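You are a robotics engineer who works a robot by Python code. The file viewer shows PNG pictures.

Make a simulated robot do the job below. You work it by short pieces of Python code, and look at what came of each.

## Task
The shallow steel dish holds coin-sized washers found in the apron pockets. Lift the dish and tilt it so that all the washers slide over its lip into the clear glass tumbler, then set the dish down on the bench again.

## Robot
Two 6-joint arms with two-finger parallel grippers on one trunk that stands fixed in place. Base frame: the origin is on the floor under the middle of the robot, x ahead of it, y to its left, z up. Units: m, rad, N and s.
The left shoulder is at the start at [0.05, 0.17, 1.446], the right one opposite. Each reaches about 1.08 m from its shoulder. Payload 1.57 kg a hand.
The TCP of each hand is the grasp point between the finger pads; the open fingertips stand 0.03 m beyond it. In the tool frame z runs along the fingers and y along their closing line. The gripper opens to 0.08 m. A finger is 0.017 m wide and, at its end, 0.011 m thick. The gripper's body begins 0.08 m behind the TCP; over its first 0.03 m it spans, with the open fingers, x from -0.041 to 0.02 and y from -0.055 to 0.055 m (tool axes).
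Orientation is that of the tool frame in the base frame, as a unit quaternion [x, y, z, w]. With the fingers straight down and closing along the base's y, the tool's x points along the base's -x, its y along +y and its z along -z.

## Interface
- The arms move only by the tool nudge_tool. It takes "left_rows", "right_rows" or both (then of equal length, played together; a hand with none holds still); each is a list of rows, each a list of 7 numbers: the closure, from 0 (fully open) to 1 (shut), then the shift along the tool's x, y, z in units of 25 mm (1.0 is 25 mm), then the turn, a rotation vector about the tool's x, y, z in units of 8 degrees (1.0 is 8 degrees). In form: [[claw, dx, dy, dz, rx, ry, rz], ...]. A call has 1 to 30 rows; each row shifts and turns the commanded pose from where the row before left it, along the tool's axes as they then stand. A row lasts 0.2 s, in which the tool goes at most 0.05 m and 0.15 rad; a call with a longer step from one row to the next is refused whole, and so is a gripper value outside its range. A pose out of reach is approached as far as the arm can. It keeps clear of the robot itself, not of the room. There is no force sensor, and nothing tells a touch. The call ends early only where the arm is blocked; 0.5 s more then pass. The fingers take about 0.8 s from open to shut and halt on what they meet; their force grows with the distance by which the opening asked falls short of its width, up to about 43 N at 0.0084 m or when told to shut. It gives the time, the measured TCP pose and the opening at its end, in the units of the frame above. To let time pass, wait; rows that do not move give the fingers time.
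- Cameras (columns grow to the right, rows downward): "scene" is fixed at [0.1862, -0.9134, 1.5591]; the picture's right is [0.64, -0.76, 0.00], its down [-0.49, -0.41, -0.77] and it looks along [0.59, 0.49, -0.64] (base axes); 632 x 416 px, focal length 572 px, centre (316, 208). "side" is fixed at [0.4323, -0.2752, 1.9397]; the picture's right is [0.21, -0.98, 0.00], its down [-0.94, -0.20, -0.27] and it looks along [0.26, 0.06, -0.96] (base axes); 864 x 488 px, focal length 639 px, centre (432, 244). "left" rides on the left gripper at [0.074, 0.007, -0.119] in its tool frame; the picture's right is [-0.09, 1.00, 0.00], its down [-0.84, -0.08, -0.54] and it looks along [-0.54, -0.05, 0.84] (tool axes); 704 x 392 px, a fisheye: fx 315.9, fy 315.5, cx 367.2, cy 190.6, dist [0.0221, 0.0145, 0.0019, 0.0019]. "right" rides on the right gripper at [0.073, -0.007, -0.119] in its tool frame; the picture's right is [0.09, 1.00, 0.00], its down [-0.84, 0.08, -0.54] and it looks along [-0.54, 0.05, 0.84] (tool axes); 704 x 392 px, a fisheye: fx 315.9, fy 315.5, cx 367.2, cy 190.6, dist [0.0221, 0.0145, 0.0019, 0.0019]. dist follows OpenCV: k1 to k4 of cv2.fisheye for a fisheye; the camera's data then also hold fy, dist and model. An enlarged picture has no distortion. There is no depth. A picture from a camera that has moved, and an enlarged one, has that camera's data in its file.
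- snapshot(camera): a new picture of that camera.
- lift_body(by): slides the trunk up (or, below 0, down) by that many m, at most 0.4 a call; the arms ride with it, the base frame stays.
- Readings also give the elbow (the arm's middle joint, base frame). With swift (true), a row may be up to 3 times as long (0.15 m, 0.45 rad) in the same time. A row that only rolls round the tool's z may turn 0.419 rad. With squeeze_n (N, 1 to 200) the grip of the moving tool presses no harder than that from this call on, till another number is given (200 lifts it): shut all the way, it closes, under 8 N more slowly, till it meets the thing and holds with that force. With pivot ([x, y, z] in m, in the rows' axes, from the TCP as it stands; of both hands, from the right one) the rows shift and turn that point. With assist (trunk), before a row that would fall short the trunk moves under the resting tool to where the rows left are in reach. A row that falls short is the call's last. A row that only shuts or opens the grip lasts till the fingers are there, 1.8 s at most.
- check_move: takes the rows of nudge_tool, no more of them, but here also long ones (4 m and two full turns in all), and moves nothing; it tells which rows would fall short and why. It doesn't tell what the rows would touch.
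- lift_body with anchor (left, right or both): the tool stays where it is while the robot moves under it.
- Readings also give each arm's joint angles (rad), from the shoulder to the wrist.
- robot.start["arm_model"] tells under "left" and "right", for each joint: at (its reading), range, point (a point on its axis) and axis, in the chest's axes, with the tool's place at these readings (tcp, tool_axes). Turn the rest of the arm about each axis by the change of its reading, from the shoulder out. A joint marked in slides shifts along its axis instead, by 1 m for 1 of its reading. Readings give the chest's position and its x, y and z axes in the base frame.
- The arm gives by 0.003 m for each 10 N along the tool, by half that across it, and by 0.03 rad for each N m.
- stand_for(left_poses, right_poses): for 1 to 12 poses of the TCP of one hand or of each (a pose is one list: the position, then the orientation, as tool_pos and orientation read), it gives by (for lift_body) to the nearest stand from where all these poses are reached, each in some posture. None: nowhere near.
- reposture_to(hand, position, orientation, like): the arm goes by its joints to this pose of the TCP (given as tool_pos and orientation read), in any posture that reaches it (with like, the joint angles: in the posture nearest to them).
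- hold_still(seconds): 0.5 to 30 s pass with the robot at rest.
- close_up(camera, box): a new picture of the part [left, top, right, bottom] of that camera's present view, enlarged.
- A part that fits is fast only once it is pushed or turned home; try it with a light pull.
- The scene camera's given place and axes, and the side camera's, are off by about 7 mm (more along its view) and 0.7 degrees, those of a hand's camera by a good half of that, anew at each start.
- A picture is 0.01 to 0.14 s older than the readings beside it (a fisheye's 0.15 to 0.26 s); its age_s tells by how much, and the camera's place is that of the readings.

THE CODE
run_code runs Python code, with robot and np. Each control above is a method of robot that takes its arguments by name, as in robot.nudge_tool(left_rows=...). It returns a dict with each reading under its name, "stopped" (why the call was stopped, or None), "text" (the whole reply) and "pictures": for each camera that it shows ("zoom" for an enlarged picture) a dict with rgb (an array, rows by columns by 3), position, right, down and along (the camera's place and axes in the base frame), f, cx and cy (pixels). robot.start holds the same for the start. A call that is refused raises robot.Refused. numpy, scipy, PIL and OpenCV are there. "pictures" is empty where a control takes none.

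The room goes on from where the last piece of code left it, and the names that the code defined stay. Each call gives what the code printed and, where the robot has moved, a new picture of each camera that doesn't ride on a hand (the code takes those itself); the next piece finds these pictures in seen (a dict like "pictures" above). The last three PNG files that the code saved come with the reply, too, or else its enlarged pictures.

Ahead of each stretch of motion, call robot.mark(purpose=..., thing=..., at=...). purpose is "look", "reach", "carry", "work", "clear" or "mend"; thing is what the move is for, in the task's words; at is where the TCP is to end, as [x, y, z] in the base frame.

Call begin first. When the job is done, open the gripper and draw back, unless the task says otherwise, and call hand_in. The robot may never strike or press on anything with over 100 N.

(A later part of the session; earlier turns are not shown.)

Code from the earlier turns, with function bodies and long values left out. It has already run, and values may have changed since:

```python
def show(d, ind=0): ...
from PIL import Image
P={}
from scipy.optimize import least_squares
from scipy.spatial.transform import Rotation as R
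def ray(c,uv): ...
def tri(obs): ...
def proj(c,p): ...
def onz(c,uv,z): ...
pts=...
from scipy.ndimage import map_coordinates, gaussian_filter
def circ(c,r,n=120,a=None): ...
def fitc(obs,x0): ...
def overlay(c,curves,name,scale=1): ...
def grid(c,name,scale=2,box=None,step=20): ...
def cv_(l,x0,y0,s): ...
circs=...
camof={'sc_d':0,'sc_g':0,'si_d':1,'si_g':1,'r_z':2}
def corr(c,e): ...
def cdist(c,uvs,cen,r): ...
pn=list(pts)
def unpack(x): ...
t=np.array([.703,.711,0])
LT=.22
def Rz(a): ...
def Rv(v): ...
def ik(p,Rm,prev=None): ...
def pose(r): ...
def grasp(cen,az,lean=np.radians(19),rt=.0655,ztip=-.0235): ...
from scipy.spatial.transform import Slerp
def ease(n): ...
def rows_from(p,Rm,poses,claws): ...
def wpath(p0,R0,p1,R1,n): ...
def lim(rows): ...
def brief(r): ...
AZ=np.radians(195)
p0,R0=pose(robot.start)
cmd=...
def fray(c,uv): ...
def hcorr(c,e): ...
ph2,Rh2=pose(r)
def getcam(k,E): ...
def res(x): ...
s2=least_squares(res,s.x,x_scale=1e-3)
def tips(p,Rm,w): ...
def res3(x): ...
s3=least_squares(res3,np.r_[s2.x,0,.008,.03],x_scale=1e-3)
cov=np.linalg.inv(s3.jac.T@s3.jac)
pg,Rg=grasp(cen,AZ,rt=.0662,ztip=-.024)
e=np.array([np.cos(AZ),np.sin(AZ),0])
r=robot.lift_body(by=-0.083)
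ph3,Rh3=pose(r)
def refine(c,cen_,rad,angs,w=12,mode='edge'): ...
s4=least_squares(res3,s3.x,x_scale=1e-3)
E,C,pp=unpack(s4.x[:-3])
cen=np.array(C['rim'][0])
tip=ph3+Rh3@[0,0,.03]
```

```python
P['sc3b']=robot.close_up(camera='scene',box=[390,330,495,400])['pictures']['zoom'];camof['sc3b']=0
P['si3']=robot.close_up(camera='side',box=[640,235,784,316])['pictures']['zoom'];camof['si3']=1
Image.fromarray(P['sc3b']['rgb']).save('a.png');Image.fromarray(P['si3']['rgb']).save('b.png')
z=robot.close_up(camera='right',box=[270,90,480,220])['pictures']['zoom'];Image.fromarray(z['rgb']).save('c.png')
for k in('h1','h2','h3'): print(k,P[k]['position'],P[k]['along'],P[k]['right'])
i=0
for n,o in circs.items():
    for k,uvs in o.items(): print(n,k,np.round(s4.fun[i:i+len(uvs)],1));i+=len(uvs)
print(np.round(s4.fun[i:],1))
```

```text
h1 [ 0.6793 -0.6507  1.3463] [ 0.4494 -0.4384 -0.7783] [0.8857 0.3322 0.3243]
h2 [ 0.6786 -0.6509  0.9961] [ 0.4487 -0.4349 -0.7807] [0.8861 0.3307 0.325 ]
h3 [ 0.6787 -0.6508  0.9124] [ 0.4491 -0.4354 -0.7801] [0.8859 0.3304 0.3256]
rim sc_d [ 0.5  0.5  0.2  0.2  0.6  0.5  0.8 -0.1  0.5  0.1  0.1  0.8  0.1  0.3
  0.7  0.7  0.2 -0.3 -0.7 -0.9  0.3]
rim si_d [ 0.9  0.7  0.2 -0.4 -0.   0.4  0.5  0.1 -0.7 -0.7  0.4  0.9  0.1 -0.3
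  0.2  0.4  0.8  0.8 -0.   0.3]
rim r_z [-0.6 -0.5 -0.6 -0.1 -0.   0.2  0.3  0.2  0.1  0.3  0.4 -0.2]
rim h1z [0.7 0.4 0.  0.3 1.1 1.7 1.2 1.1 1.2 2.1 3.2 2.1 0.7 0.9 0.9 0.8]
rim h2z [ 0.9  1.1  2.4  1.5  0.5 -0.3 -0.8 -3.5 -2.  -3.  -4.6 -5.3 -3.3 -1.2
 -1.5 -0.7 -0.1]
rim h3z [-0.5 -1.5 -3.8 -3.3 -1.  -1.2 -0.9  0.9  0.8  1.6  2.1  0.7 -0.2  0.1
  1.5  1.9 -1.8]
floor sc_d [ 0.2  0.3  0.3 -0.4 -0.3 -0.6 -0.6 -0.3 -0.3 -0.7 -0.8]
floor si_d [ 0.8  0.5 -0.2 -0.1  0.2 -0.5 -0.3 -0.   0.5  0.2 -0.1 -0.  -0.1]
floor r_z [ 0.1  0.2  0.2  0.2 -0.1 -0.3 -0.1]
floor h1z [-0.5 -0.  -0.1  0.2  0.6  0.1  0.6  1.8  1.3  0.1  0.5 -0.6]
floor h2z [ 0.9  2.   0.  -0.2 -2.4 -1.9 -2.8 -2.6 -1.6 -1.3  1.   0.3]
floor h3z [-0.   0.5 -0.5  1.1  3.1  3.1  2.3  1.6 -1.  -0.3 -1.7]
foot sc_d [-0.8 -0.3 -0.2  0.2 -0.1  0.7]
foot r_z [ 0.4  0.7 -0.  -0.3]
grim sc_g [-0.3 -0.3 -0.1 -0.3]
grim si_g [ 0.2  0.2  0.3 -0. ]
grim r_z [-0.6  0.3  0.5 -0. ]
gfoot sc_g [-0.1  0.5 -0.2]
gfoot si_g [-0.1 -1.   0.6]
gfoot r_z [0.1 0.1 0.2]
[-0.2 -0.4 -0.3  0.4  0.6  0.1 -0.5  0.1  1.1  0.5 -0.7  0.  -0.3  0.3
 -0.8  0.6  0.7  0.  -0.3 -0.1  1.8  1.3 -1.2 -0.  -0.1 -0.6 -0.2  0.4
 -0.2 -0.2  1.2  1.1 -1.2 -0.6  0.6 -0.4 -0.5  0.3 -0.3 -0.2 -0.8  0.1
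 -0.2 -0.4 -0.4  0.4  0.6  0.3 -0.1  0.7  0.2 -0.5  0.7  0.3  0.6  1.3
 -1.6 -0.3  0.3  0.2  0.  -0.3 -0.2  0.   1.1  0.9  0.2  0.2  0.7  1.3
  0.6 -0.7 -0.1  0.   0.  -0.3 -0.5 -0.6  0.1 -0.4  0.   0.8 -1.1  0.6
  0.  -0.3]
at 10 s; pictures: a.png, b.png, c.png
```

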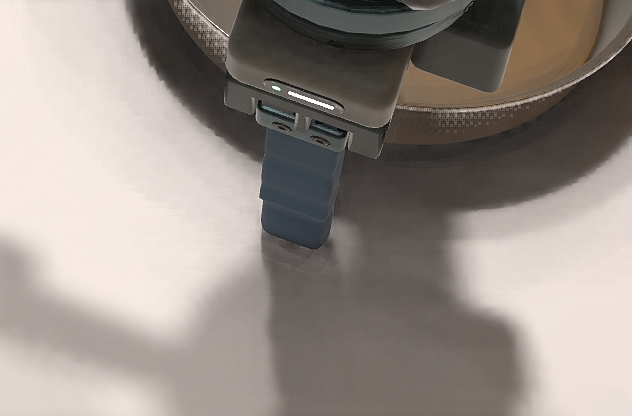

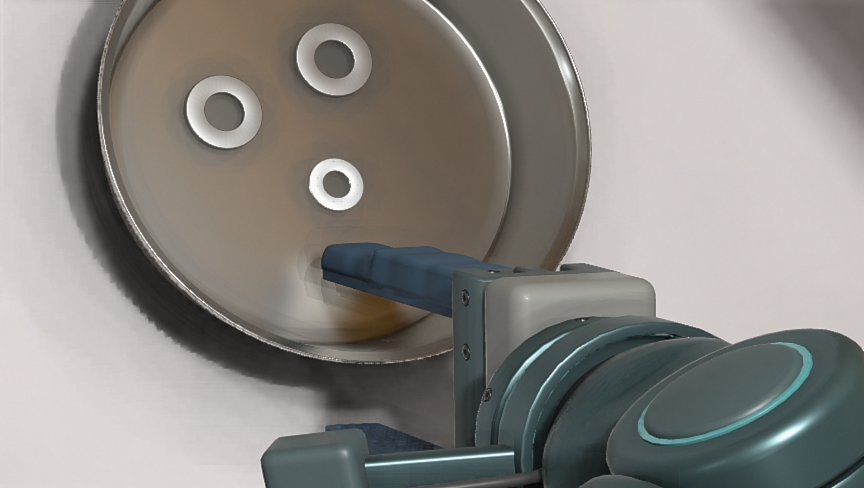

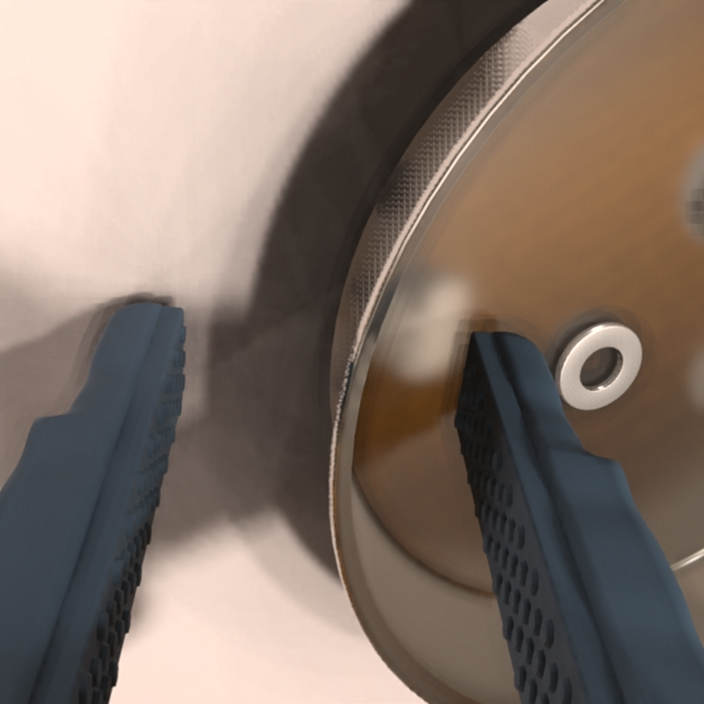

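```python
hp=['r_z','h1z','h2z','h3z']
def res5(x):
    N=x[-24:].reshape(4,6);x=x[:-24];sb,hw,tz=x[-3:];E,C,pp=unpack(x[:-3]);out=[]
    cams={k:getcam(k,E) for k in camof}
    w=.0219+sb
    for q,uv in[([hw,-w,tz],(61,501)),([hw,w,tz],(314,522)),([-hw,w,tz],(299,598))]:
        out+=list((proj(cams['h2z'],ph2+Rh2@q)[0]-uv)/2.5)
    def mv(q,p,Rm,n): return p+n[:3]+Rv(n[3:])@Rm@q
    out+=list((proj(cams['si_h2'],mv([hw,w,tz],ph2,Rh2,N[2]))[0]-(283,170))/3)
    out+=list((proj(cams['si3'],mv([hw,w,tz],ph3,Rh3,N[3]))[0]-(323,278))/3)
    out+=list((proj(cams['si3'],mv([hw,-w,tz],ph3,Rh3,N[3]))[0]-(326,425))/3)
    for k,n,p in zip(hp,N,[p0,cmd[0],ph2,ph3]):
        c=cams[k];cams[k]=corr(c,np.r_[n[:3]+np.cross(n[3:],np.array(c['position'])-p),n[3:]])
        out+=list(n[:3]/.0006)+list(n[3:]/.002)
    for n,o in circs.items():
        for k,uvs in o.items(): out+=list(cdist(cams[k],uvs,*C[n])/(2 if n!='gfoot' else 3))
    for n,p in zip(pn,pp):
        for k,uv in pts[n]: out+=list((proj(cams[k],p)[0]-uv)/(1.5 if n in 'ABC' else 3))
    for i in range(3):
        s=1 if i<2 else .55
        out+=list(E[i,:3]/(.005*s))+list(E[i,3:]/(.008*s))
    out+=[(pp[0,2]-pp[1,2])/.0005,(pp[0,2]-pp[2,2])/.001,(pp[3,2]-pp[4,2])/.0005,sb/.002,(hw-.008)/.001,(tz-.03)/.001]
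    return np.array(out)
s5=least_squares(res5,np.r_[s4.x,np.zeros(24)],x_scale=1e-3,loss='soft_l1');E,C,pp=unpack(s5.x[:-27]);N=s5.x[-24:].reshape(4,6)
print(np.std(s5.fun),s5.x[-27:-24]);print(E);print(N)
for k,v in C.items():print(k,np.array(v[0]),round(v[1],4))
print(dict(zip(pn,pp)))
cen=np.array(C['rim'][0]);G=np.array(C['grim'][0])
tip=ph3+N[3,:3]+Rh3@[0,0,.03];print('tip',tip,'r',(tip-cen)@e,'tang',(tip-cen)@Rg[:,0],'over floor',tip[2]-C['floor'][0][2])
```

```text
0.6172014600864051 [0.0011 0.008  0.0298]
[[-0.0013  0.0055 -0.006  -0.0006  0.001  -0.0027]
 [-0.001   0.      0.004   0.0011  0.0075  0.0047]
 [ 0.0001 -0.0003  0.0025  0.0021  0.003   0.0012]]
[[-0.0001  0.0001 -0.0001  0.0002  0.0005  0.0004]
 [-0.0001  0.     -0.0002  0.0003  0.0007 -0.0001]
 [ 0.0002 -0.      0.0023 -0.     -0.0018  0.    ]
 [ 0.     -0.0001 -0.0004 -0.0001  0.0004 -0.0001]]
rim [ 0.8139 -0.6869  0.8035] 0.0749
floor [ 0.8139 -0.6869  0.7747] 0.0633
foot [ 0.8139 -0.6869  0.7749] 0.0649
grim [ 0.672  -0.503   0.8539] 0.0399
gfoot [ 0.672  -0.503   0.7639] 0.0346
{'A': array([ 0.8175, -0.6588,  0.7776]), 'B': array([ 0.842 , -0.6906,  0.7777]), 'C': array([ 0.8019, -0.696 ,  0.7776]), 'pc1': array([ 0.7308, -0.4567,  0.7638]), 'pc2': array([ 0.9076, -0.6288,  0.7638]), 'speck': array([ 0.9486, -0.6638,  0.7619])}
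tip [ 0.7513 -0.7078  0.7724] r 0.0658976384163654 tang -0.003910004989012623 over floor -0.0023021502761035872
at 10 s; pictures: none, as the robot has not moved
```

```python
robot.mark(purpose='reach',thing='steel dish',at=[0.7408,-0.7064,0.8085])
r=robot.lift_body(by=0.007);brief(r)
rows=[[.7,.08,0,0,0,0,0],[.9,.08,0,0,0,0,0],[1,0,0,0,0,0,0],[1,0,0,0,0,0,0]]
r=robot.nudge_tool(right_rows=rows);brief(r)
cmd=(cmd[0]+cmd[1][:,0]*.004+[0,0,-.35-.083+.007],cmd[1]);print(cmd[0]);cmd_grasp=cmd;r_grasp=r
P['h4']=robot.snapshot(camera='right')['pictures']['right'];Image.fromarray(P['h4']['rgb']).save('a.png')
P['h4z']=robot.close_up(camera='right',box=[310,20,600,310])['pictures']['zoom'];camof['h4z']=2
overlay(getcam('h4z',E),[circ(*C['rim']),circ(*C['floor'])],'b.png');
```

```text
{'time': 10.3, 'stopped': None, 'right_tool_pos': [0.7421, -0.7105, 0.8099], 'right_orientation': [0.601, 0.782, 0.133, 0.099], 'right_gripper_width': 0.0438, 'right_joint angles': [0.733, 0.0, 0.223, 0.211, 0.284, -1.393, 0.552], 'chest position': [0.0014, -0.0013, 1.0202]}
{'time': 11.6, 'stopped': None, 'right_tool_pos': [0.7421, -0.7062, 0.8097], 'right_orientation': [0.603, 0.78, 0.136, 0.099], 'right_gripper_width': 0.002, 'right_joint angles': [0.731, 0.0, 0.223, 0.209, 0.291, -1.393, 0.557], 'chest position': [0.0016, -0.0013, 1.0199]}
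[ 0.7408 -0.7062  0.8102]
at 12 s; pictures: scene, side, a.png, b.png
```

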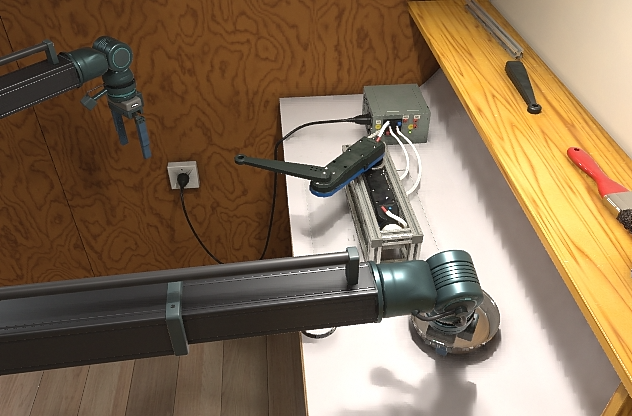

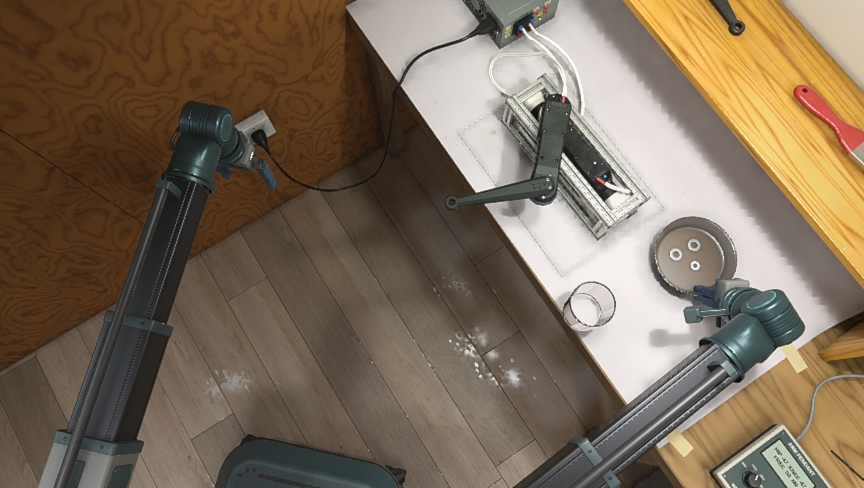

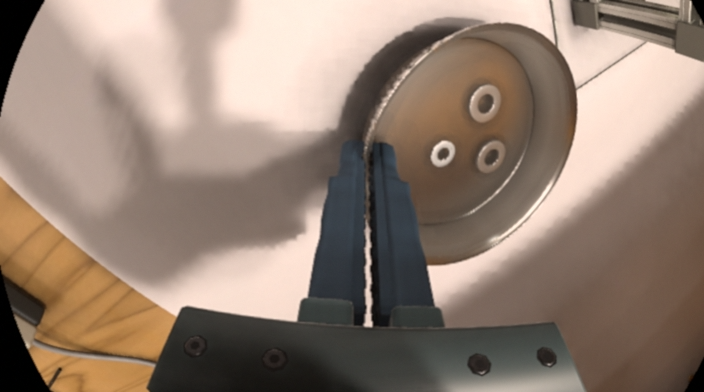

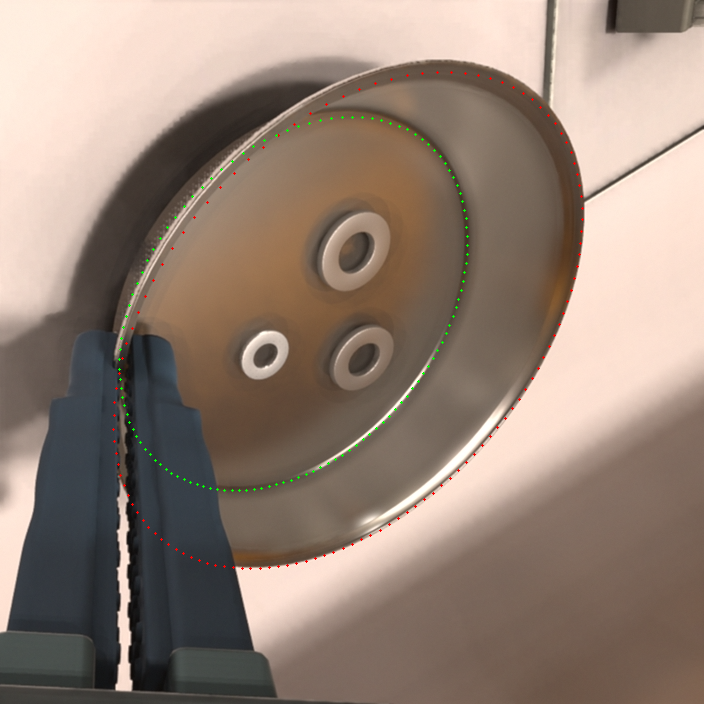

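```python
robot.mark(purpose='carry',thing='steel dish',at=[0.741,-0.706,0.870])
r=robot.lift_body(by=0.06);brief(r);cmd=(cmd[0]+[0,0,.06],cmd[1]);r5=r
P['h5']=robot.snapshot(camera='right')['pictures']['right']
P['h5z']=robot.close_up(camera='right',box=[310,20,600,310])['pictures']['zoom'];camof['h5z']=2
Image.fromarray(P['h5z']['rgb']).save('a.png')
P['si5']=robot.close_up(camera='side',box=[610,190,810,320])['pictures']['zoom'];camof['si5']=1
Image.fromarray(P['si5']['rgb']).save('b.png')
```

```text
{'time': 12.9, 'stopped': None, 'right_tool_pos': [0.7404, -0.7069, 0.8685], 'right_orientation': [0.601, 0.783, 0.13, 0.099], 'right_gripper_width': 0.002, 'right_joint angles': [0.73, 0.0, 0.223, 0.209, 0.281, -1.393, 0.555], 'chest position': [0.0016, -0.0013, 1.0794]}
at 13 s; pictures: scene, side, a.png, b.png
```

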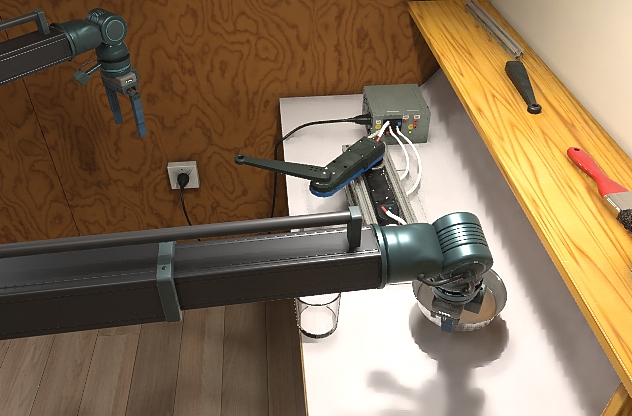

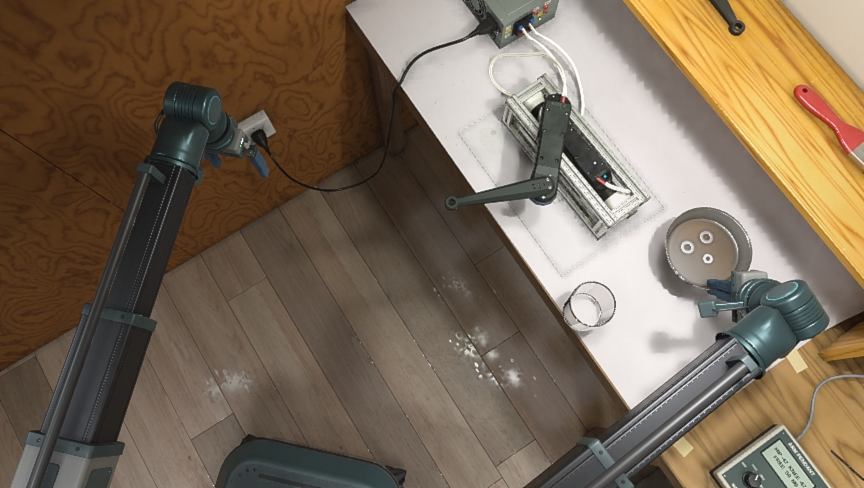

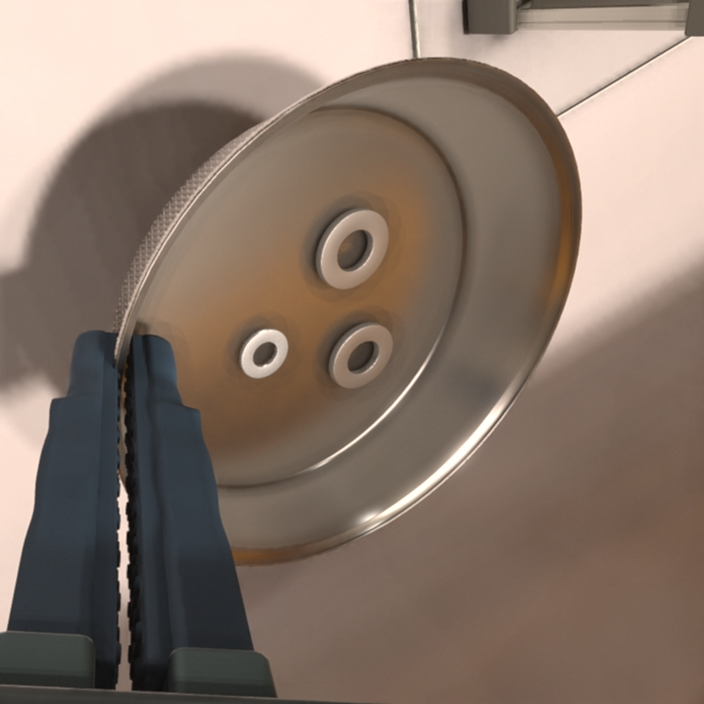

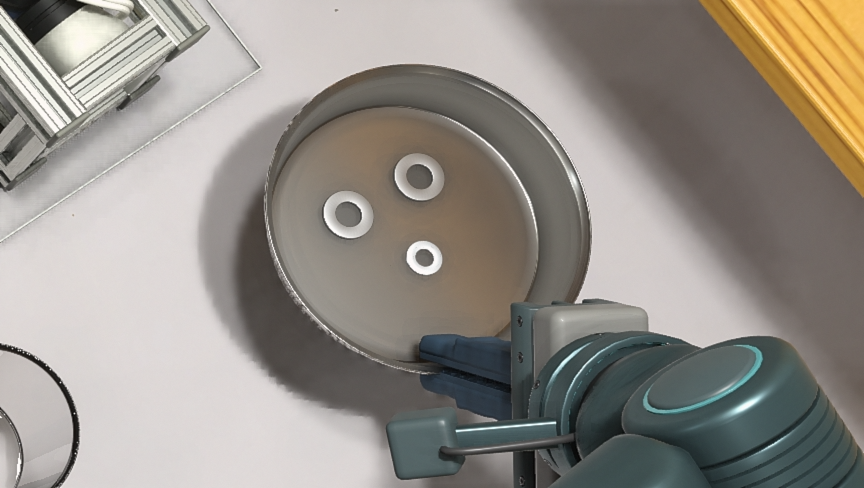

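```python
RR=.0749;RF=.0633;DZ=-.0288
def dcirc(cd,Rd,rad,dz,n=720): return cd+circ([0,0,dz],rad,n)@Rd.T
def pdist(q,uvs):
    n_=len(q);cc=q.mean(0);out=[]
    for uv in uvs:
        i=np.argmin(((q-uv)**2).sum(1));t_=q[(i+1)%n_]-q[i-1];n=np.array([t_[1],-t_[0]])/np.linalg.norm(t_)
        if n@(q[i]-cc)<0:n=-n
        out.append(n@(np.array(uv)-q[i]))
    return out
obs5={'h5z':{'rim':[(118,350),(145,270),(200,192),(280,117),(350,75),(430,57),(500,69),(552,110),(581,200),(565,300),(515,398),(450,470),(380,527),(310,557),(245,566)],
 'floor':[(335,107),(400,120),(448,165),(466,235),(455,305),(420,372),(370,430),(310,470),(230,488)]},
 'si5':{'rim':[(263,205),(290,122),(345,77),(410,64),(480,78),(550,130),(585,195),(591,240),(580,295),(400,371),(340,347),(285,290)],'floor':[(395,106),(460,122),(515,172),(539,240),(525,305),(300,140),(340,115)]}}
p5,R5=pose(r5)
def fr(x):
    Rd=Rv([x[3],x[4],0]);out=[]
    for k,o in obs5.items():
        c=getcam(k,E);w=1.5 if k=='h5z' else 3
        out+=list(np.array(pdist(proj(c,dcirc(x[:3],Rd,RR,0)),o['rim'])+pdist(proj(c,dcirc(x[:3],Rd,RF,DZ)),o['floor']))/w)
    return np.array(out)
f=least_squares(fr,np.r_[cen+[0,0,.06],0,0],x_scale=1e-3,loss='soft_l1');print(f.x,np.std(f.fun))
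cD=f.x[:3];RD=Rv([f.x[3],f.x[4],0])
c_t=R5.T@(cD-p5);RD_t=R5.T@RD;print('centre in tool',c_t,'normal in tool',RD_t[:,2])
for k,nm in(('h5z','a.png'),('si5','b.png')): overlay(getcam(k,E),[dcirc(cD,RD,RR,0,120),dcirc(cD,RD,RF,DZ,120),circ(*C['grim'])],nm)
```

```text
[ 0.8118 -0.6846  0.8618 -0.0252  0.0038] 0.7913344937435446
centre in tool [0.0031 0.0686 0.0305] normal in tool [ 0.0246  0.3318 -0.943 ]
at 13 s; pictures: a.png, b.png
```

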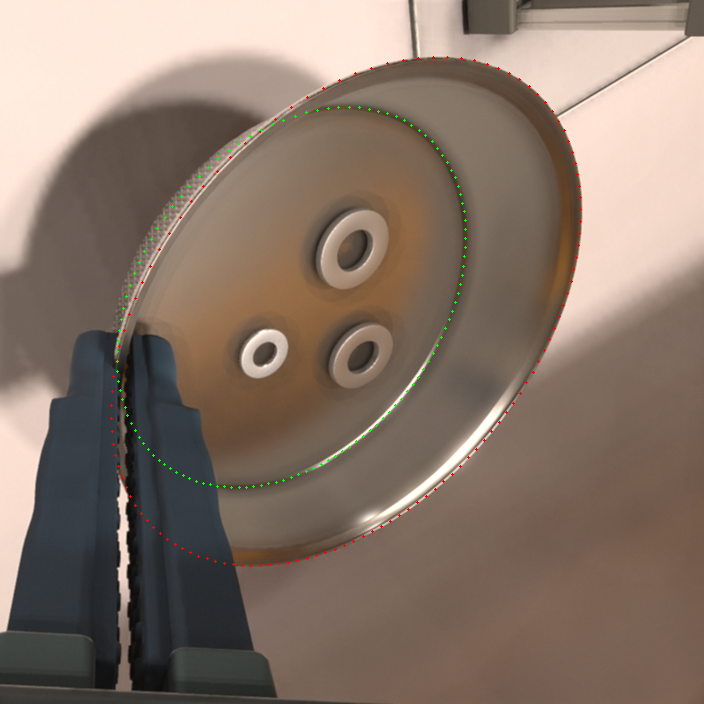

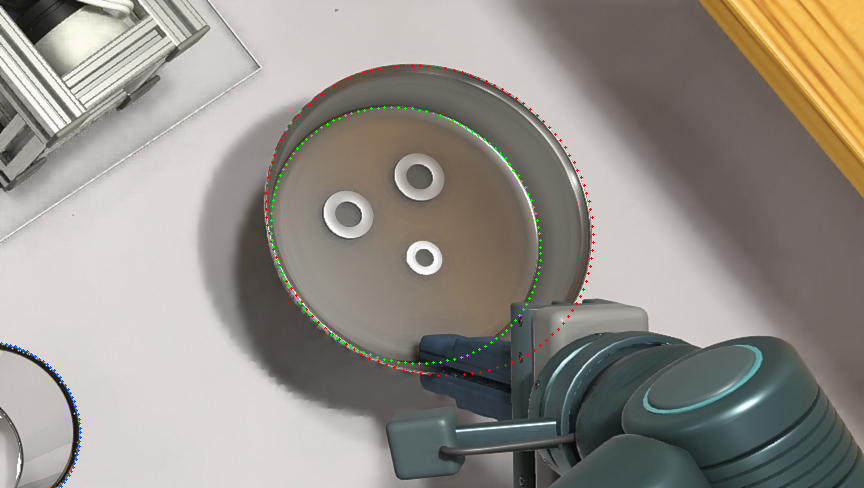

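```python
PAZ=np.radians(105);dd=np.array([np.cos(PAZ),np.sin(PAZ),0]);ax=np.cross([0,0,1],dd)
Rc=cmd[1].copy();n0=Rc@RD_t[:,2]
v=np.cross(n0,[0,0,1]);Rlev=Rv(v/np.linalg.norm(v)*np.arcsin(np.linalg.norm(v)))@Rc   # tool orientation with the dish level
lip_t=c_t+Rlev.T@dd*RR
def Rth(th): return Rv(ax*np.radians(th))@Rlev
def at(Q,lipxy,Wz):
    p=np.r_[lipxy[:2],0]-Q@lip_t;p[2]=Wz+LT*Q[2,2];return p,Q
surf=np.vstack([c_t+circ([0,0,dz],rad,72)@RD_t.T for rad,dz in[(.075,0),(.072,-.003),(.0695,-.011),(.067,-.02),(.065,-.0295),(.058,-.031),(.058,-.042),(.03,-.042)]])
campts=np.array([[.073+a,-.007+b,-.119+c] for a in(-.025,.025) for b in(-.025,.025) for c in(-.03,.015)])
def clear(p,Q,pts_=None):
    q=p+(surf if pts_ is None else pts_)@Q.T;rad=np.hypot(*(q[:,:2]-G[:2]).T);dz=q[:,2]-G[2]
    d=np.where(dz>0,np.hypot(np.abs(rad-.039),dz),np.abs(rad-.039))
    return d.min(),q[:,2].min()
Wz=(cmd[0]-LT*cmd[1][:,2])[2];print('Wz',Wz)
lip0=cmd[0]+cmd[1]@lip_t;LIP=G-.014*dd
n=22;path=[];sl=Slerp([0,1],R.from_matrix([Rc,Rth(58)]))
for s_,u in zip(ease(n),np.linspace(0,1,n+1)[1:]):
    path.append(at(sl(s_).as_matrix(),lip0+(LIP-lip0)*s_**1.5,Wz))
for p,Q in path: print(p+Q@lip_t,np.round(clear(p,Q),3),np.round(clear(p,Q,campts)[0],3),ik(p,Q)[0],round(((p+surf@Q.T)@t).max(),3))
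rows=rows_from(*cmd,path,[1]*n);print(lim(rows));print(robot.check_move(right_rows=rows)['text'])
for th in(58,66,74,82,90,98,106,114,122):
    p,Q=at(Rth(th),LIP,0);dz=G[2]+.015-(p+Q@lip_t)[2];p=p+[0,0,dz];print(th,round(dz,4),np.round(clear(p,Q),4),np.round(clear(p,Q,campts),3),ik(p,Q)[0])
```

```text
Wz 1.0781991200017602
[ 0.7928 -0.6115  0.8614] [0.115 0.82 ] 0.135 [ 0.727   0.8328  0.2771 -1.3861  0.5552] 0.16
[ 0.7924 -0.6112  0.8602] [0.115 0.819] 0.133 [ 0.7246  0.8292  0.2681 -1.3717  0.5536] 0.16
[ 0.7915 -0.6105  0.8583] [0.113 0.818] 0.129 [ 0.7207  0.8231  0.2537 -1.3488  0.5513] 0.16
[ 0.7898 -0.6091  0.8561] [0.111 0.816] 0.124 [ 0.7154  0.8143  0.2344 -1.3184  0.549 ] 0.159
[ 0.7872 -0.607   0.8537] [0.108 0.815] 0.118 [ 0.7088  0.8029  0.2105 -1.2815  0.5472] 0.159
[ 0.7837 -0.6042  0.8516] [0.103 0.814] 0.111 [ 0.7009  0.7889  0.1822 -1.2391  0.5466] 0.159
[ 0.7791 -0.6004  0.8498] [0.098 0.814] 0.105 [ 0.6917  0.7726  0.1498 -1.1922  0.548 ] 0.159
[ 0.7735 -0.5959  0.8488] [0.091 0.814] 0.098 [ 0.6813  0.7541  0.1133 -1.142   0.5519] 0.158
[ 0.767  -0.5906  0.8486] [0.082 0.816] 0.093 [ 0.6697  0.7338  0.0726 -1.0895  0.5592] 0.158
[ 0.7595 -0.5846  0.8493] [0.073 0.819] 0.089 [ 0.657   0.7121  0.0278 -1.0359  0.5704] 0.157
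[ 0.7514 -0.578   0.8512] [0.063 0.823] 0.087 [ 0.6433  0.6895 -0.0214 -0.9825  0.5861] 0.157
[ 0.7427 -0.5709  0.854 ] [0.052 0.828] 0.084 [ 0.6287  0.6664 -0.0748 -0.9305  0.6067] 0.157
[ 0.7335 -0.5635  0.8577] [0.041 0.835] 0.083 [ 0.6136  0.6433 -0.1323 -0.881   0.6324] 0.156
[ 0.7243 -0.5559  0.8623] [0.031 0.842] 0.085 [ 0.598   0.6207 -0.1931 -0.8352  0.6628] 0.156
[ 0.7151 -0.5485  0.8674] [0.024 0.849] 0.088 [ 0.5825  0.5991 -0.2564 -0.794   0.6974] 0.156
[ 0.7062 -0.5413  0.8728] [0.022 0.857] 0.094 [ 0.5673  0.5791 -0.3205 -0.7582  0.7348] 0.156
[ 0.6979 -0.5346  0.8783] [0.024 0.865] 0.101 [ 0.553   0.561  -0.383  -0.7282  0.7734] 0.156
[ 0.6906 -0.5286  0.8834] [0.027 0.872] 0.108 [ 0.54    0.5453 -0.4412 -0.7041  0.8107] 0.156
[ 0.6844 -0.5236  0.8879] [0.029 0.878] 0.114 [ 0.5289  0.5325 -0.4919 -0.6859  0.8442] 0.155
[ 0.6797 -0.5198  0.8914] [0.031 0.883] 0.12 [ 0.5204  0.5228 -0.5318 -0.6732  0.871 ] 0.155
[ 0.6767 -0.5173  0.8938] [0.033 0.886] 0.123 [ 0.5149  0.5168 -0.5576 -0.6657  0.8885] 0.155
[ 0.6756 -0.5165  0.8946] [0.034 0.887] 0.124 [ 0.5129  0.5146 -0.5667 -0.6632  0.8948] 0.155
(np.float64(0.01696808801437223), np.float64(0.06716024325053382))
every row is in reach
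58 1.0525 [0.0094 0.861 ] [0.108 0.905] [ 0.5129  0.5146 -0.5667 -0.6632  0.8948]
66 1.0317 [0.0134 0.8659] [0.104 0.892] [ 0.4782  0.498  -0.7863 -0.6101  1.0413]
74 1.0077 [0.0175 0.8688] [0.101 0.878] [ 0.446   0.484  -1.0282 -0.5783  1.2069]
82 0.981 [0.0205 0.8688] [0.098 0.865] [ 0.4178  0.4728 -1.28   -0.5679  1.3785]
90 0.9521 [0.0217 0.8688] [0.096 0.851] [ 0.3949  0.4644 -1.5282 -0.5761  1.5431]
98 0.9216 [0.0218 0.8688] [0.093 0.831] [ 0.3785  0.4586 -1.7641 -0.5988  1.6927]
106 0.8901 [0.0219 0.8688] [0.089 0.811] [ 0.3694  0.4555 -1.9846 -0.6323  1.825 ]
114 0.8581 [0.0218 0.8688] [0.084 0.791] [ 0.3681  0.4551 -2.1901 -0.6741  1.9417]
122 0.8264 [0.0216 0.8688] [0.078 0.773] [ 0.3747  0.4573 -2.3821 -0.7234  2.0453]
at 13 s; pictures: scene, side
```

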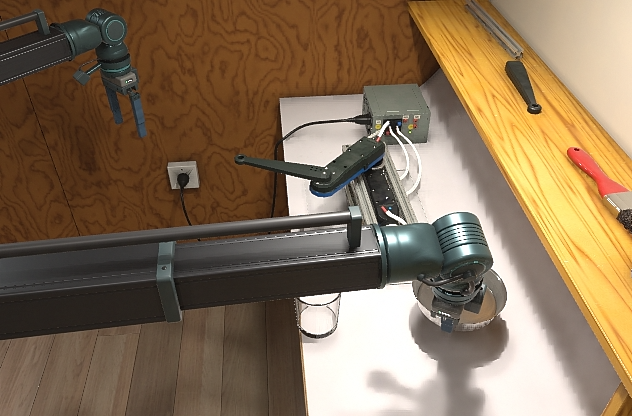

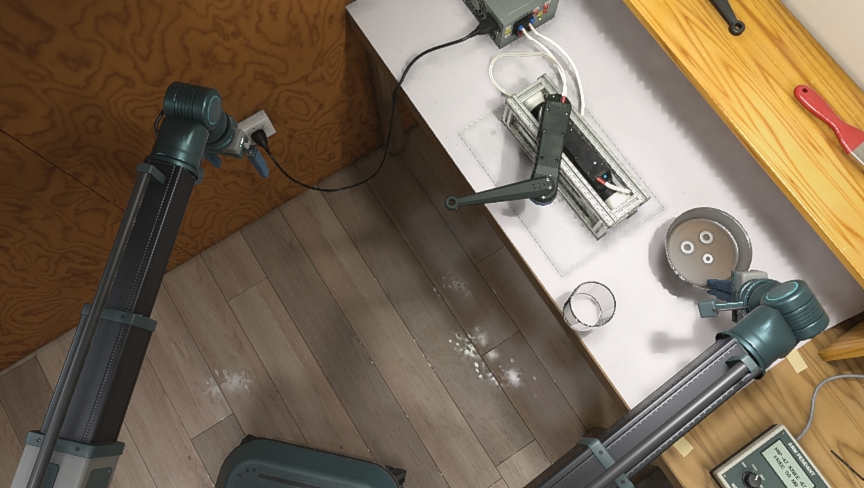

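```python
robot.mark(purpose='carry',thing='steel dish',at=[float(v) for v in path[-1][0]])
r=robot.nudge_tool(right_rows=rows);brief(r);cmd=path[-1];TH=58
def state(r):
    p,Q=pose(r);n_=Q@RD_t[:,2];lip=p+Q@lip_t
    print('tilt',round(np.degrees(np.arccos(n_[2])),1),'lip-G along,side,up',np.array([(lip-G)@dd,(lip-G)@ax,(lip-G)[2]]),'clear',np.round(clear(p,Q),4),'cmd err',p-cmd[0],R.from_matrix(Q@cmd[1].T).as_rotvec())
def look(r,tag,ov=True):
    p,Q=pose(r);cd=p+Q@c_t;Rd=Q@RD_t
    cur=[dcirc(cd,Rd,RR,0,60),circ(*C['grim'],n=30)] if ov else []
    P['si'+tag]=robot.close_up(camera='side',box=[530,250,710,370])['pictures']['zoom'];camof['si'+tag]=1
    P['sc'+tag]=robot.close_up(camera='scene',box=[250,220,430,350])['pictures']['zoom'];camof['sc'+tag]=0
    P['h'+tag]=robot.close_up(camera='right',box=[310,0,620,310])['pictures']['zoom'];camof['h'+tag]=2
    for k,nm in(('si','a.png'),('sc','b.png'),('h','c.png')): overlay(getcam(k+tag,E),cur,nm)
state(r);look(r,'6');r6=r
```

```text
{'time': 17.6, 'stopped': None, 'right_tool_pos': [0.6158, -0.5704, 0.9649], 'right_orientation': [0.466, 0.737, -0.167, 0.46], 'right_gripper_width': 0.002, 'right_joint angles': [0.511, 0.0, 0.063, 0.051, -0.571, -0.667, 0.901], 'chest position': [0.0012, -0.0008, 1.0794]}
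tilt 57.9 lip-G along,side,up [-0.0143 -0.0031  0.0417] clear [0.0348 0.8876] cmd err [0.003  0.0006 0.001 ] [ 0.0015  0.001  -0.0021]
at 18 s; pictures: scene, side, a.png, b.png, c.png
```

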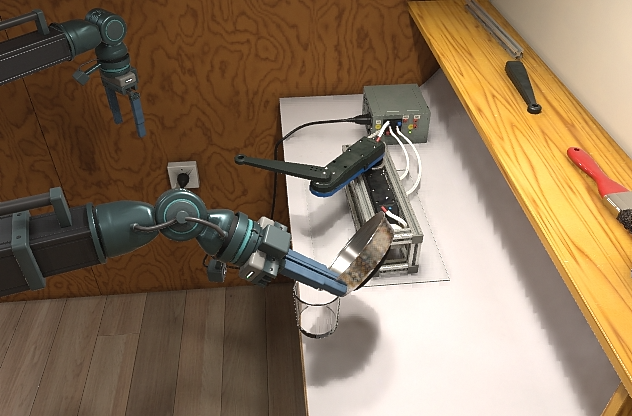

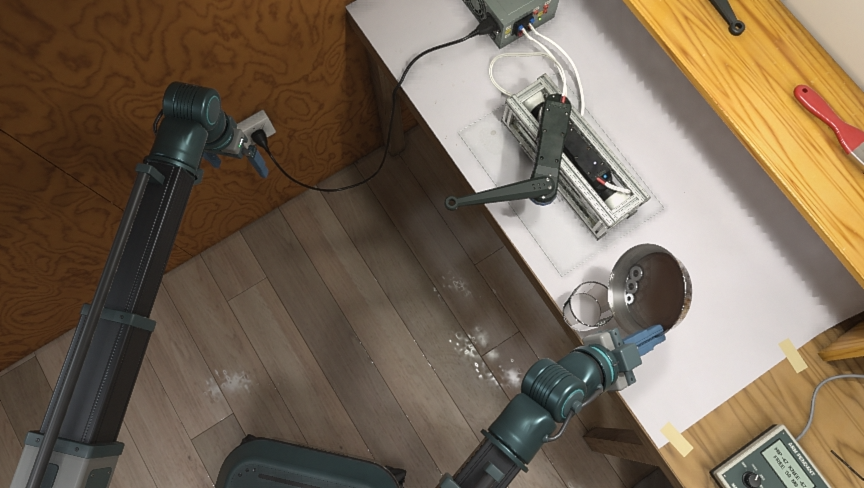

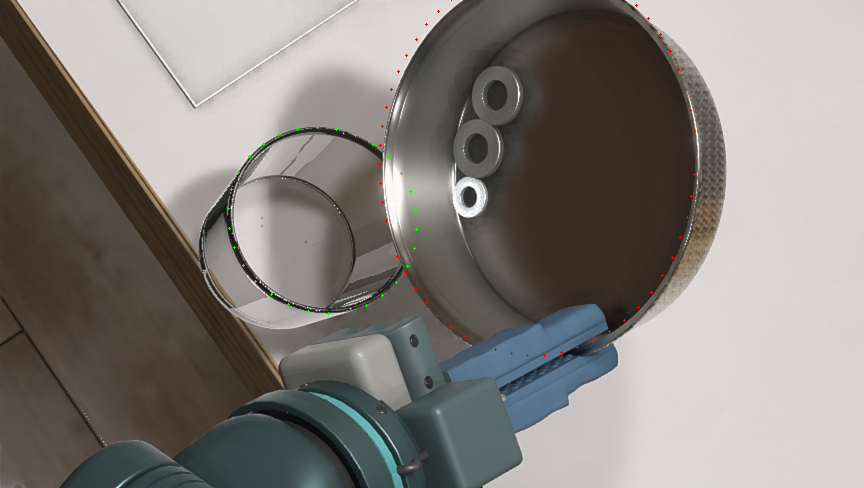

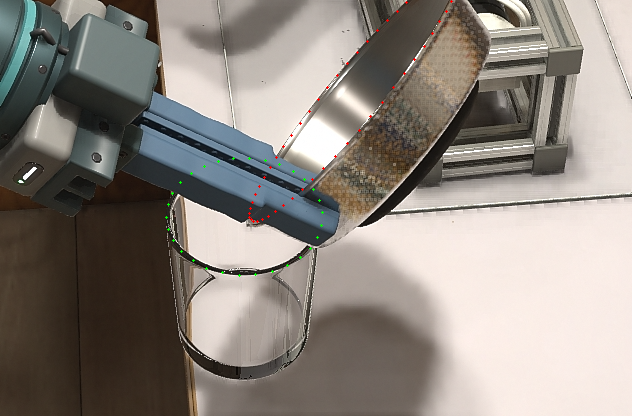

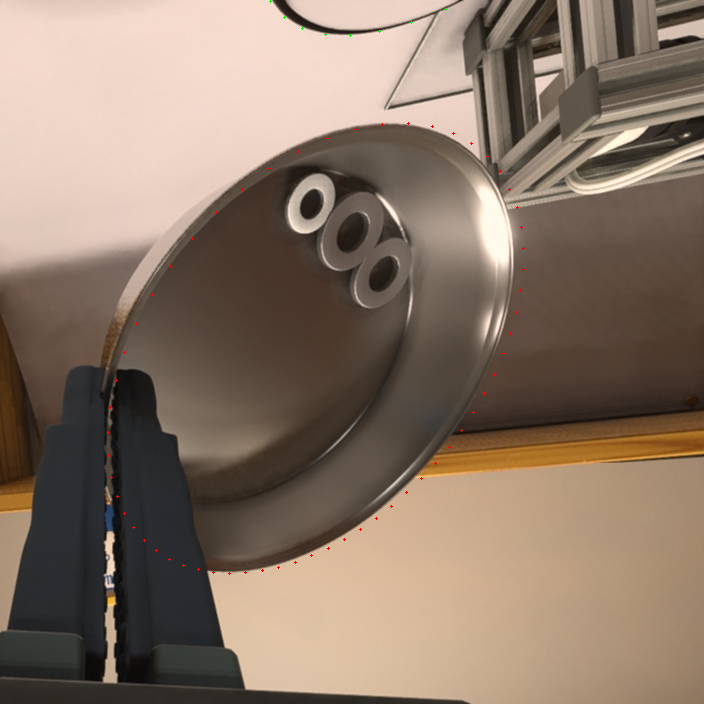

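```python
def fitdish(r,obs):
    p,Q=pose(r);cd0=p+Q@c_t;Rd0=Q@RD_t
    def fr(x):
        Rd=Rd0@Rv([x[3],x[4],0]);out=[]
        for k,o in obs.items():
            c=getcam(k,E);w=1.5 if k[0]=='h' else 3
            out+=list(np.array(pdist(proj(c,dcirc(x[:3],Rd,RR,0)),o.get('rim',[]))+pdist(proj(c,dcirc(x[:3],Rd,RF,DZ)),o.get('floor',[])))/w)
        return np.array(out)
    f=least_squares(fr,np.r_[cd0,0,0],x_scale=1e-3,loss='soft_l1')
    print('shift',f.x[:3]-cd0,'turn',f.x[3:],'res',np.std(f.fun));return f.x[:3],Rd0@Rv([f.x[3],f.x[4],0])
obs6={'h6':{'rim':[(240,182),(300,145),(390,124),(450,139),(495,181),(514,260),(497,350),(460,422),(400,492),(320,550),(235,573)],'floor':[(407,255),(407,315),(380,385),(335,445),(280,482),(220,499)]},
'si6':{'rim':[(383,180),(392,100),(420,43),(455,5),(398,255),(430,310),(465,340),(690,100),(697,170),(680,255),(640,315)],'floor':[(453,190),(465,260),(500,305),(500,45),(545,17)]}}
cD,RD=fitdish(r6,obs6)
def onplane(c,uv,pt,n):
    o,d=ray(c,uv);return o+d*((pt-o)@n)/(d@n)
nD=RD[:,2]
for k,uvs in(('h6',[(311,203),(351,231),(383,272)]),('si6',[(470,198),(478,148),(497,95)])):
    for uv in uvs:
        q=onplane(getcam(k,E),uv,cD+nD*(DZ+.0025),nD);print(k,'side rel glass',round((q-G)@ax,4),'rel dish',round((q-cD)@ax,4))
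print('normal',nD,'tilt',np.degrees(np.arccos(nD[2])),'az',np.degrees(np.arctan2(nD[1],nD[0])))
q=dcirc(cD,RD,RR,0);lo=q[q[:,2].argmin()];print('lowest lip',(lo-G)@dd,(lo-G)@ax,(lo-G)[2])
for k,nm in(('h6','a.png'),('si6','b.png'),('sc6','c.png')): overlay(getcam(k,E),[dcirc(cD,RD,RR,0,120),dcirc(cD,RD,RF,DZ,120),circ(*C['grim'])],nm)
```

```text
shift [-0.0026 -0.0016 -0.    ] turn [0.0033 0.0052] res 0.9873616111788842
h6 side rel glass 0.0012 rel dish 0.0013
h6 side rel glass -0.0177 rel dish -0.0176
h6 side rel glass -0.0376 rel dish -0.0374
si6 side rel glass 0.0016 rel dish 0.0017
si6 side rel glass -0.0177 rel dish -0.0176
si6 side rel glass -0.0371 rel dish -0.037
normal [-0.2126  0.8175  0.5352] tilt 57.64129572686016 az 104.57843943093467
lowest lip -0.014854706913509649 -0.0001654238416228182 0.041798112133171084
at 18 s; pictures: a.png, b.png, c.png
```

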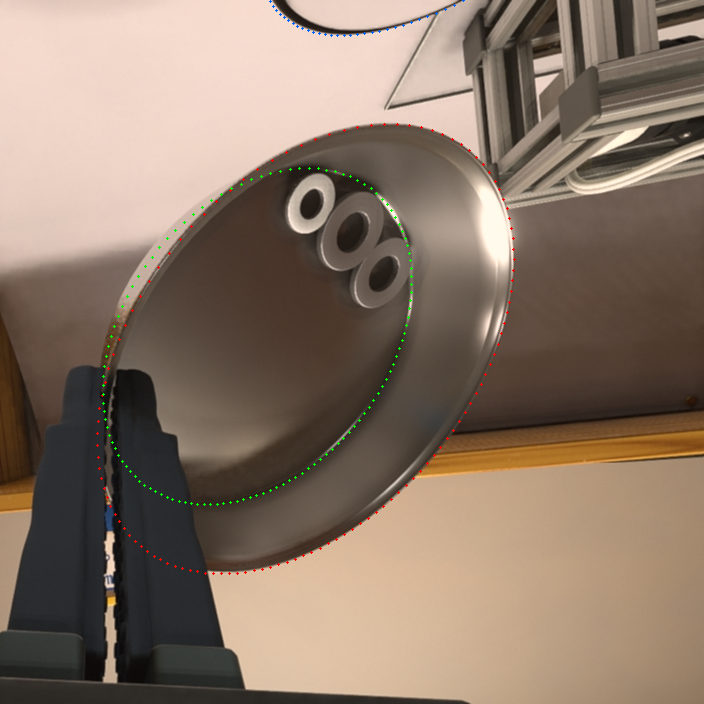

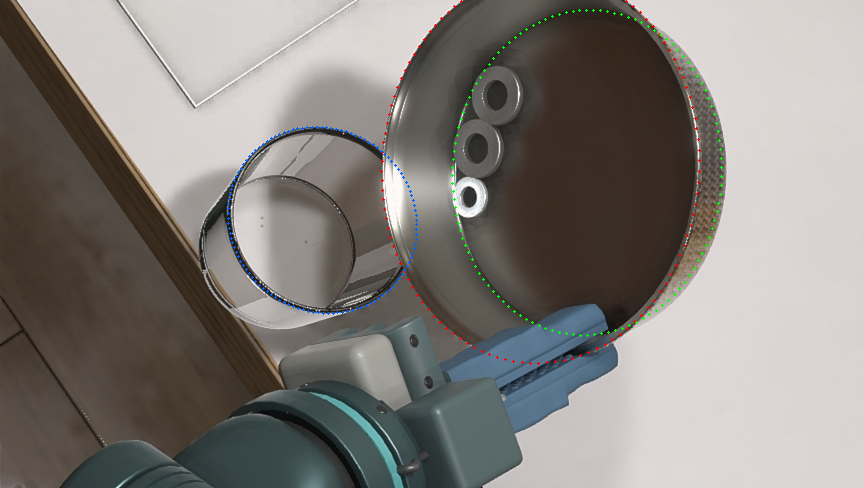

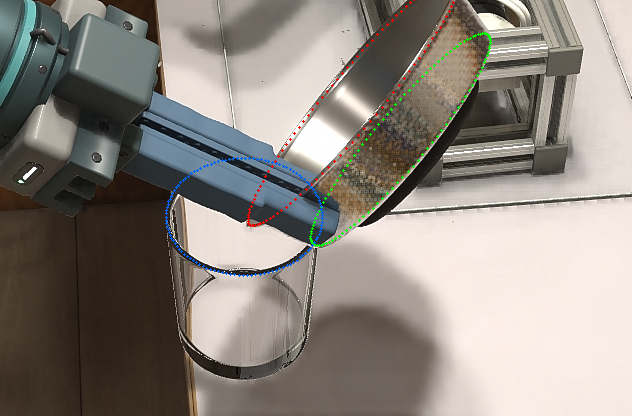

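```python
p6,R6=pose(r6)
c_t=R6.T@(cD-p6);RD_t=R6.T@RD
surf=np.vstack([c_t+circ([0,0,dz],rad,72)@RD_t.T for rad,dz in[(.075,0),(.072,-.003),(.0695,-.011),(.067,-.02),(.065,-.0295),(.058,-.031),(.058,-.042),(.03,-.042)]])
off=p6-cmd[0];off[2]=0   # steady offset of the arm from its aim
Rc=cmd[1].copy();n0=Rc@RD_t[:,2]
def Rtp(th,spin):
    nn=np.cos(np.radians(th))*np.array([0,0,1.])+np.sin(np.radians(th))*dd
    v=np.cross(n0,nn);A=Rv(v/np.linalg.norm(v)*np.arcsin(np.linalg.norm(v)))
    return Rv(nn*np.radians(spin))@A@Rc
def lowlip(Q):
    nn=Q@RD_t[:,2];d=np.array([0,0,-1.]);d=d-nn*(d@nn);return Q@c_t+RR*d/np.linalg.norm(d)
def at2(Q,lipxy,Wz):
    p=np.r_[lipxy[:2],0]-lowlip(Q)-off;p[2]=Wz+LT*Q[2,2];return p,Q
wash_t=[R6.T@(onplane(getcam('h6',E),uv,cD+nD*(DZ+.0025),nD)-p6) for uv in[(311,203),(351,231),(383,272)]]
for sp in(23,-23):
    Q=Rtp(72,sp);print(sp,[round((Q@(w-c_t))@ax,4) for w in wash_t])
SP=23 if abs((Rtp(72,23)@(wash_t[1]-c_t))@ax)<.01 else -23
Wz=(cmd[0]-LT*cmd[1][:,2])[2]
l0=cmd[0]+off+lowlip(cmd[1]);n=10
path=[at2(Rtp(57.8+(72-57.8)*s_,SP*s_),l0+(LIP-l0)*s_,Wz) for s_ in ease(n)]
for p,Q in path: print(p+off+lowlip(Q)-G,np.round(clear(p+off,Q),3),ik(p,Q)[0])
rows=rows_from(*cmd,path,[1]*n);print(lim(rows));ck=robot.check_move(right_rows=rows)['text'];print(ck)
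def state(r):
    p,Q=pose(r);n_=Q@RD_t[:,2];lip=p+lowlip(Q)
    print('tilt',round(np.degrees(np.arccos(n_[2])),1),'lip-G along,side,up',np.array([(lip-G)@dd,(lip-G)@ax,(lip-G)[2]]),'clear',np.round(clear(p,Q),4),'cmd err',p-cmd[0],R.from_matrix(Q@cmd[1].T).as_rotvec())
if ck.startswith('every row') and min(clear(p+off,Q)[0] for p,Q in path)>.015:
    robot.mark(purpose='work',thing='steel dish: pour the washers into the tumbler',at=[float(v) for v in path[-1][0]])
    r=robot.nudge_tool(right_rows=rows);brief(r);cmd=path[-1];TH=72;state(r);look(r,'7');r7=r
```

```text
23 [np.float64(0.0222), np.float64(0.002), np.float64(-0.0214)]
-23 [np.float64(-0.0201), np.float64(-0.0345), np.float64(-0.0478)]
[ 0.0041 -0.0142  0.0408] [0.034 0.887] [ 0.5136  0.5141 -0.5668 -0.6575  0.8811]
[ 0.0041 -0.0142  0.0396] [0.034 0.887] [ 0.5115  0.5135 -0.5796 -0.6546  0.8573]
[ 0.004  -0.0141  0.0379] [0.033 0.886] [ 0.5078  0.5126 -0.6001 -0.6514  0.8238]
[ 0.004  -0.014   0.0357] [0.032 0.885] [ 0.5023  0.5116 -0.6274 -0.6489  0.7855]
[ 0.0039 -0.0139  0.0334] [0.031 0.884] [ 0.4951  0.5106 -0.6601 -0.6482  0.7471]
[ 0.0038 -0.0138  0.0312] [0.029 0.883] [ 0.4866  0.5098 -0.6958 -0.6497  0.7116]
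[ 0.0037 -0.0137  0.0294] [0.029 0.882] [ 0.4776  0.5091 -0.731  -0.6531  0.6816]
[ 0.0037 -0.0136  0.028 ] [0.028 0.881] [ 0.4694  0.5086 -0.7616 -0.6574  0.6585]
[ 0.0036 -0.0135  0.0271] [0.028 0.881] [ 0.4635  0.5083 -0.7831 -0.6611  0.6436]
[ 0.0036 -0.0135  0.0268] [0.028 0.881] [ 0.4612  0.5082 -0.7912 -0.6626  0.6383]
(np.float64(0.003438532708267731), np.float64(0.0698843391069154))
every row is in reach
{'time': 20.2, 'stopped': None, 'right_tool_pos': [0.6172, -0.5579, 0.9821], 'right_orientation': [0.291, 0.795, -0.308, 0.433], 'right_gripper_width': 0.002, 'right_joint angles': [0.461, 0.0, 0.059, 0.047, -0.791, -0.665, 0.642], 'chest position': [0.0021, 0.0007, 1.0792]}
tilt 71.8 lip-G along,side,up [-0.0122  0.0019  0.0261] clear [0.0267 0.8799] cmd err [ 0.0006  0.0016 -0.001 ] [ 0.0037 -0.0009 -0.0027]
at 20 s; pictures: scene, side, a.png, b.png, c.png
```

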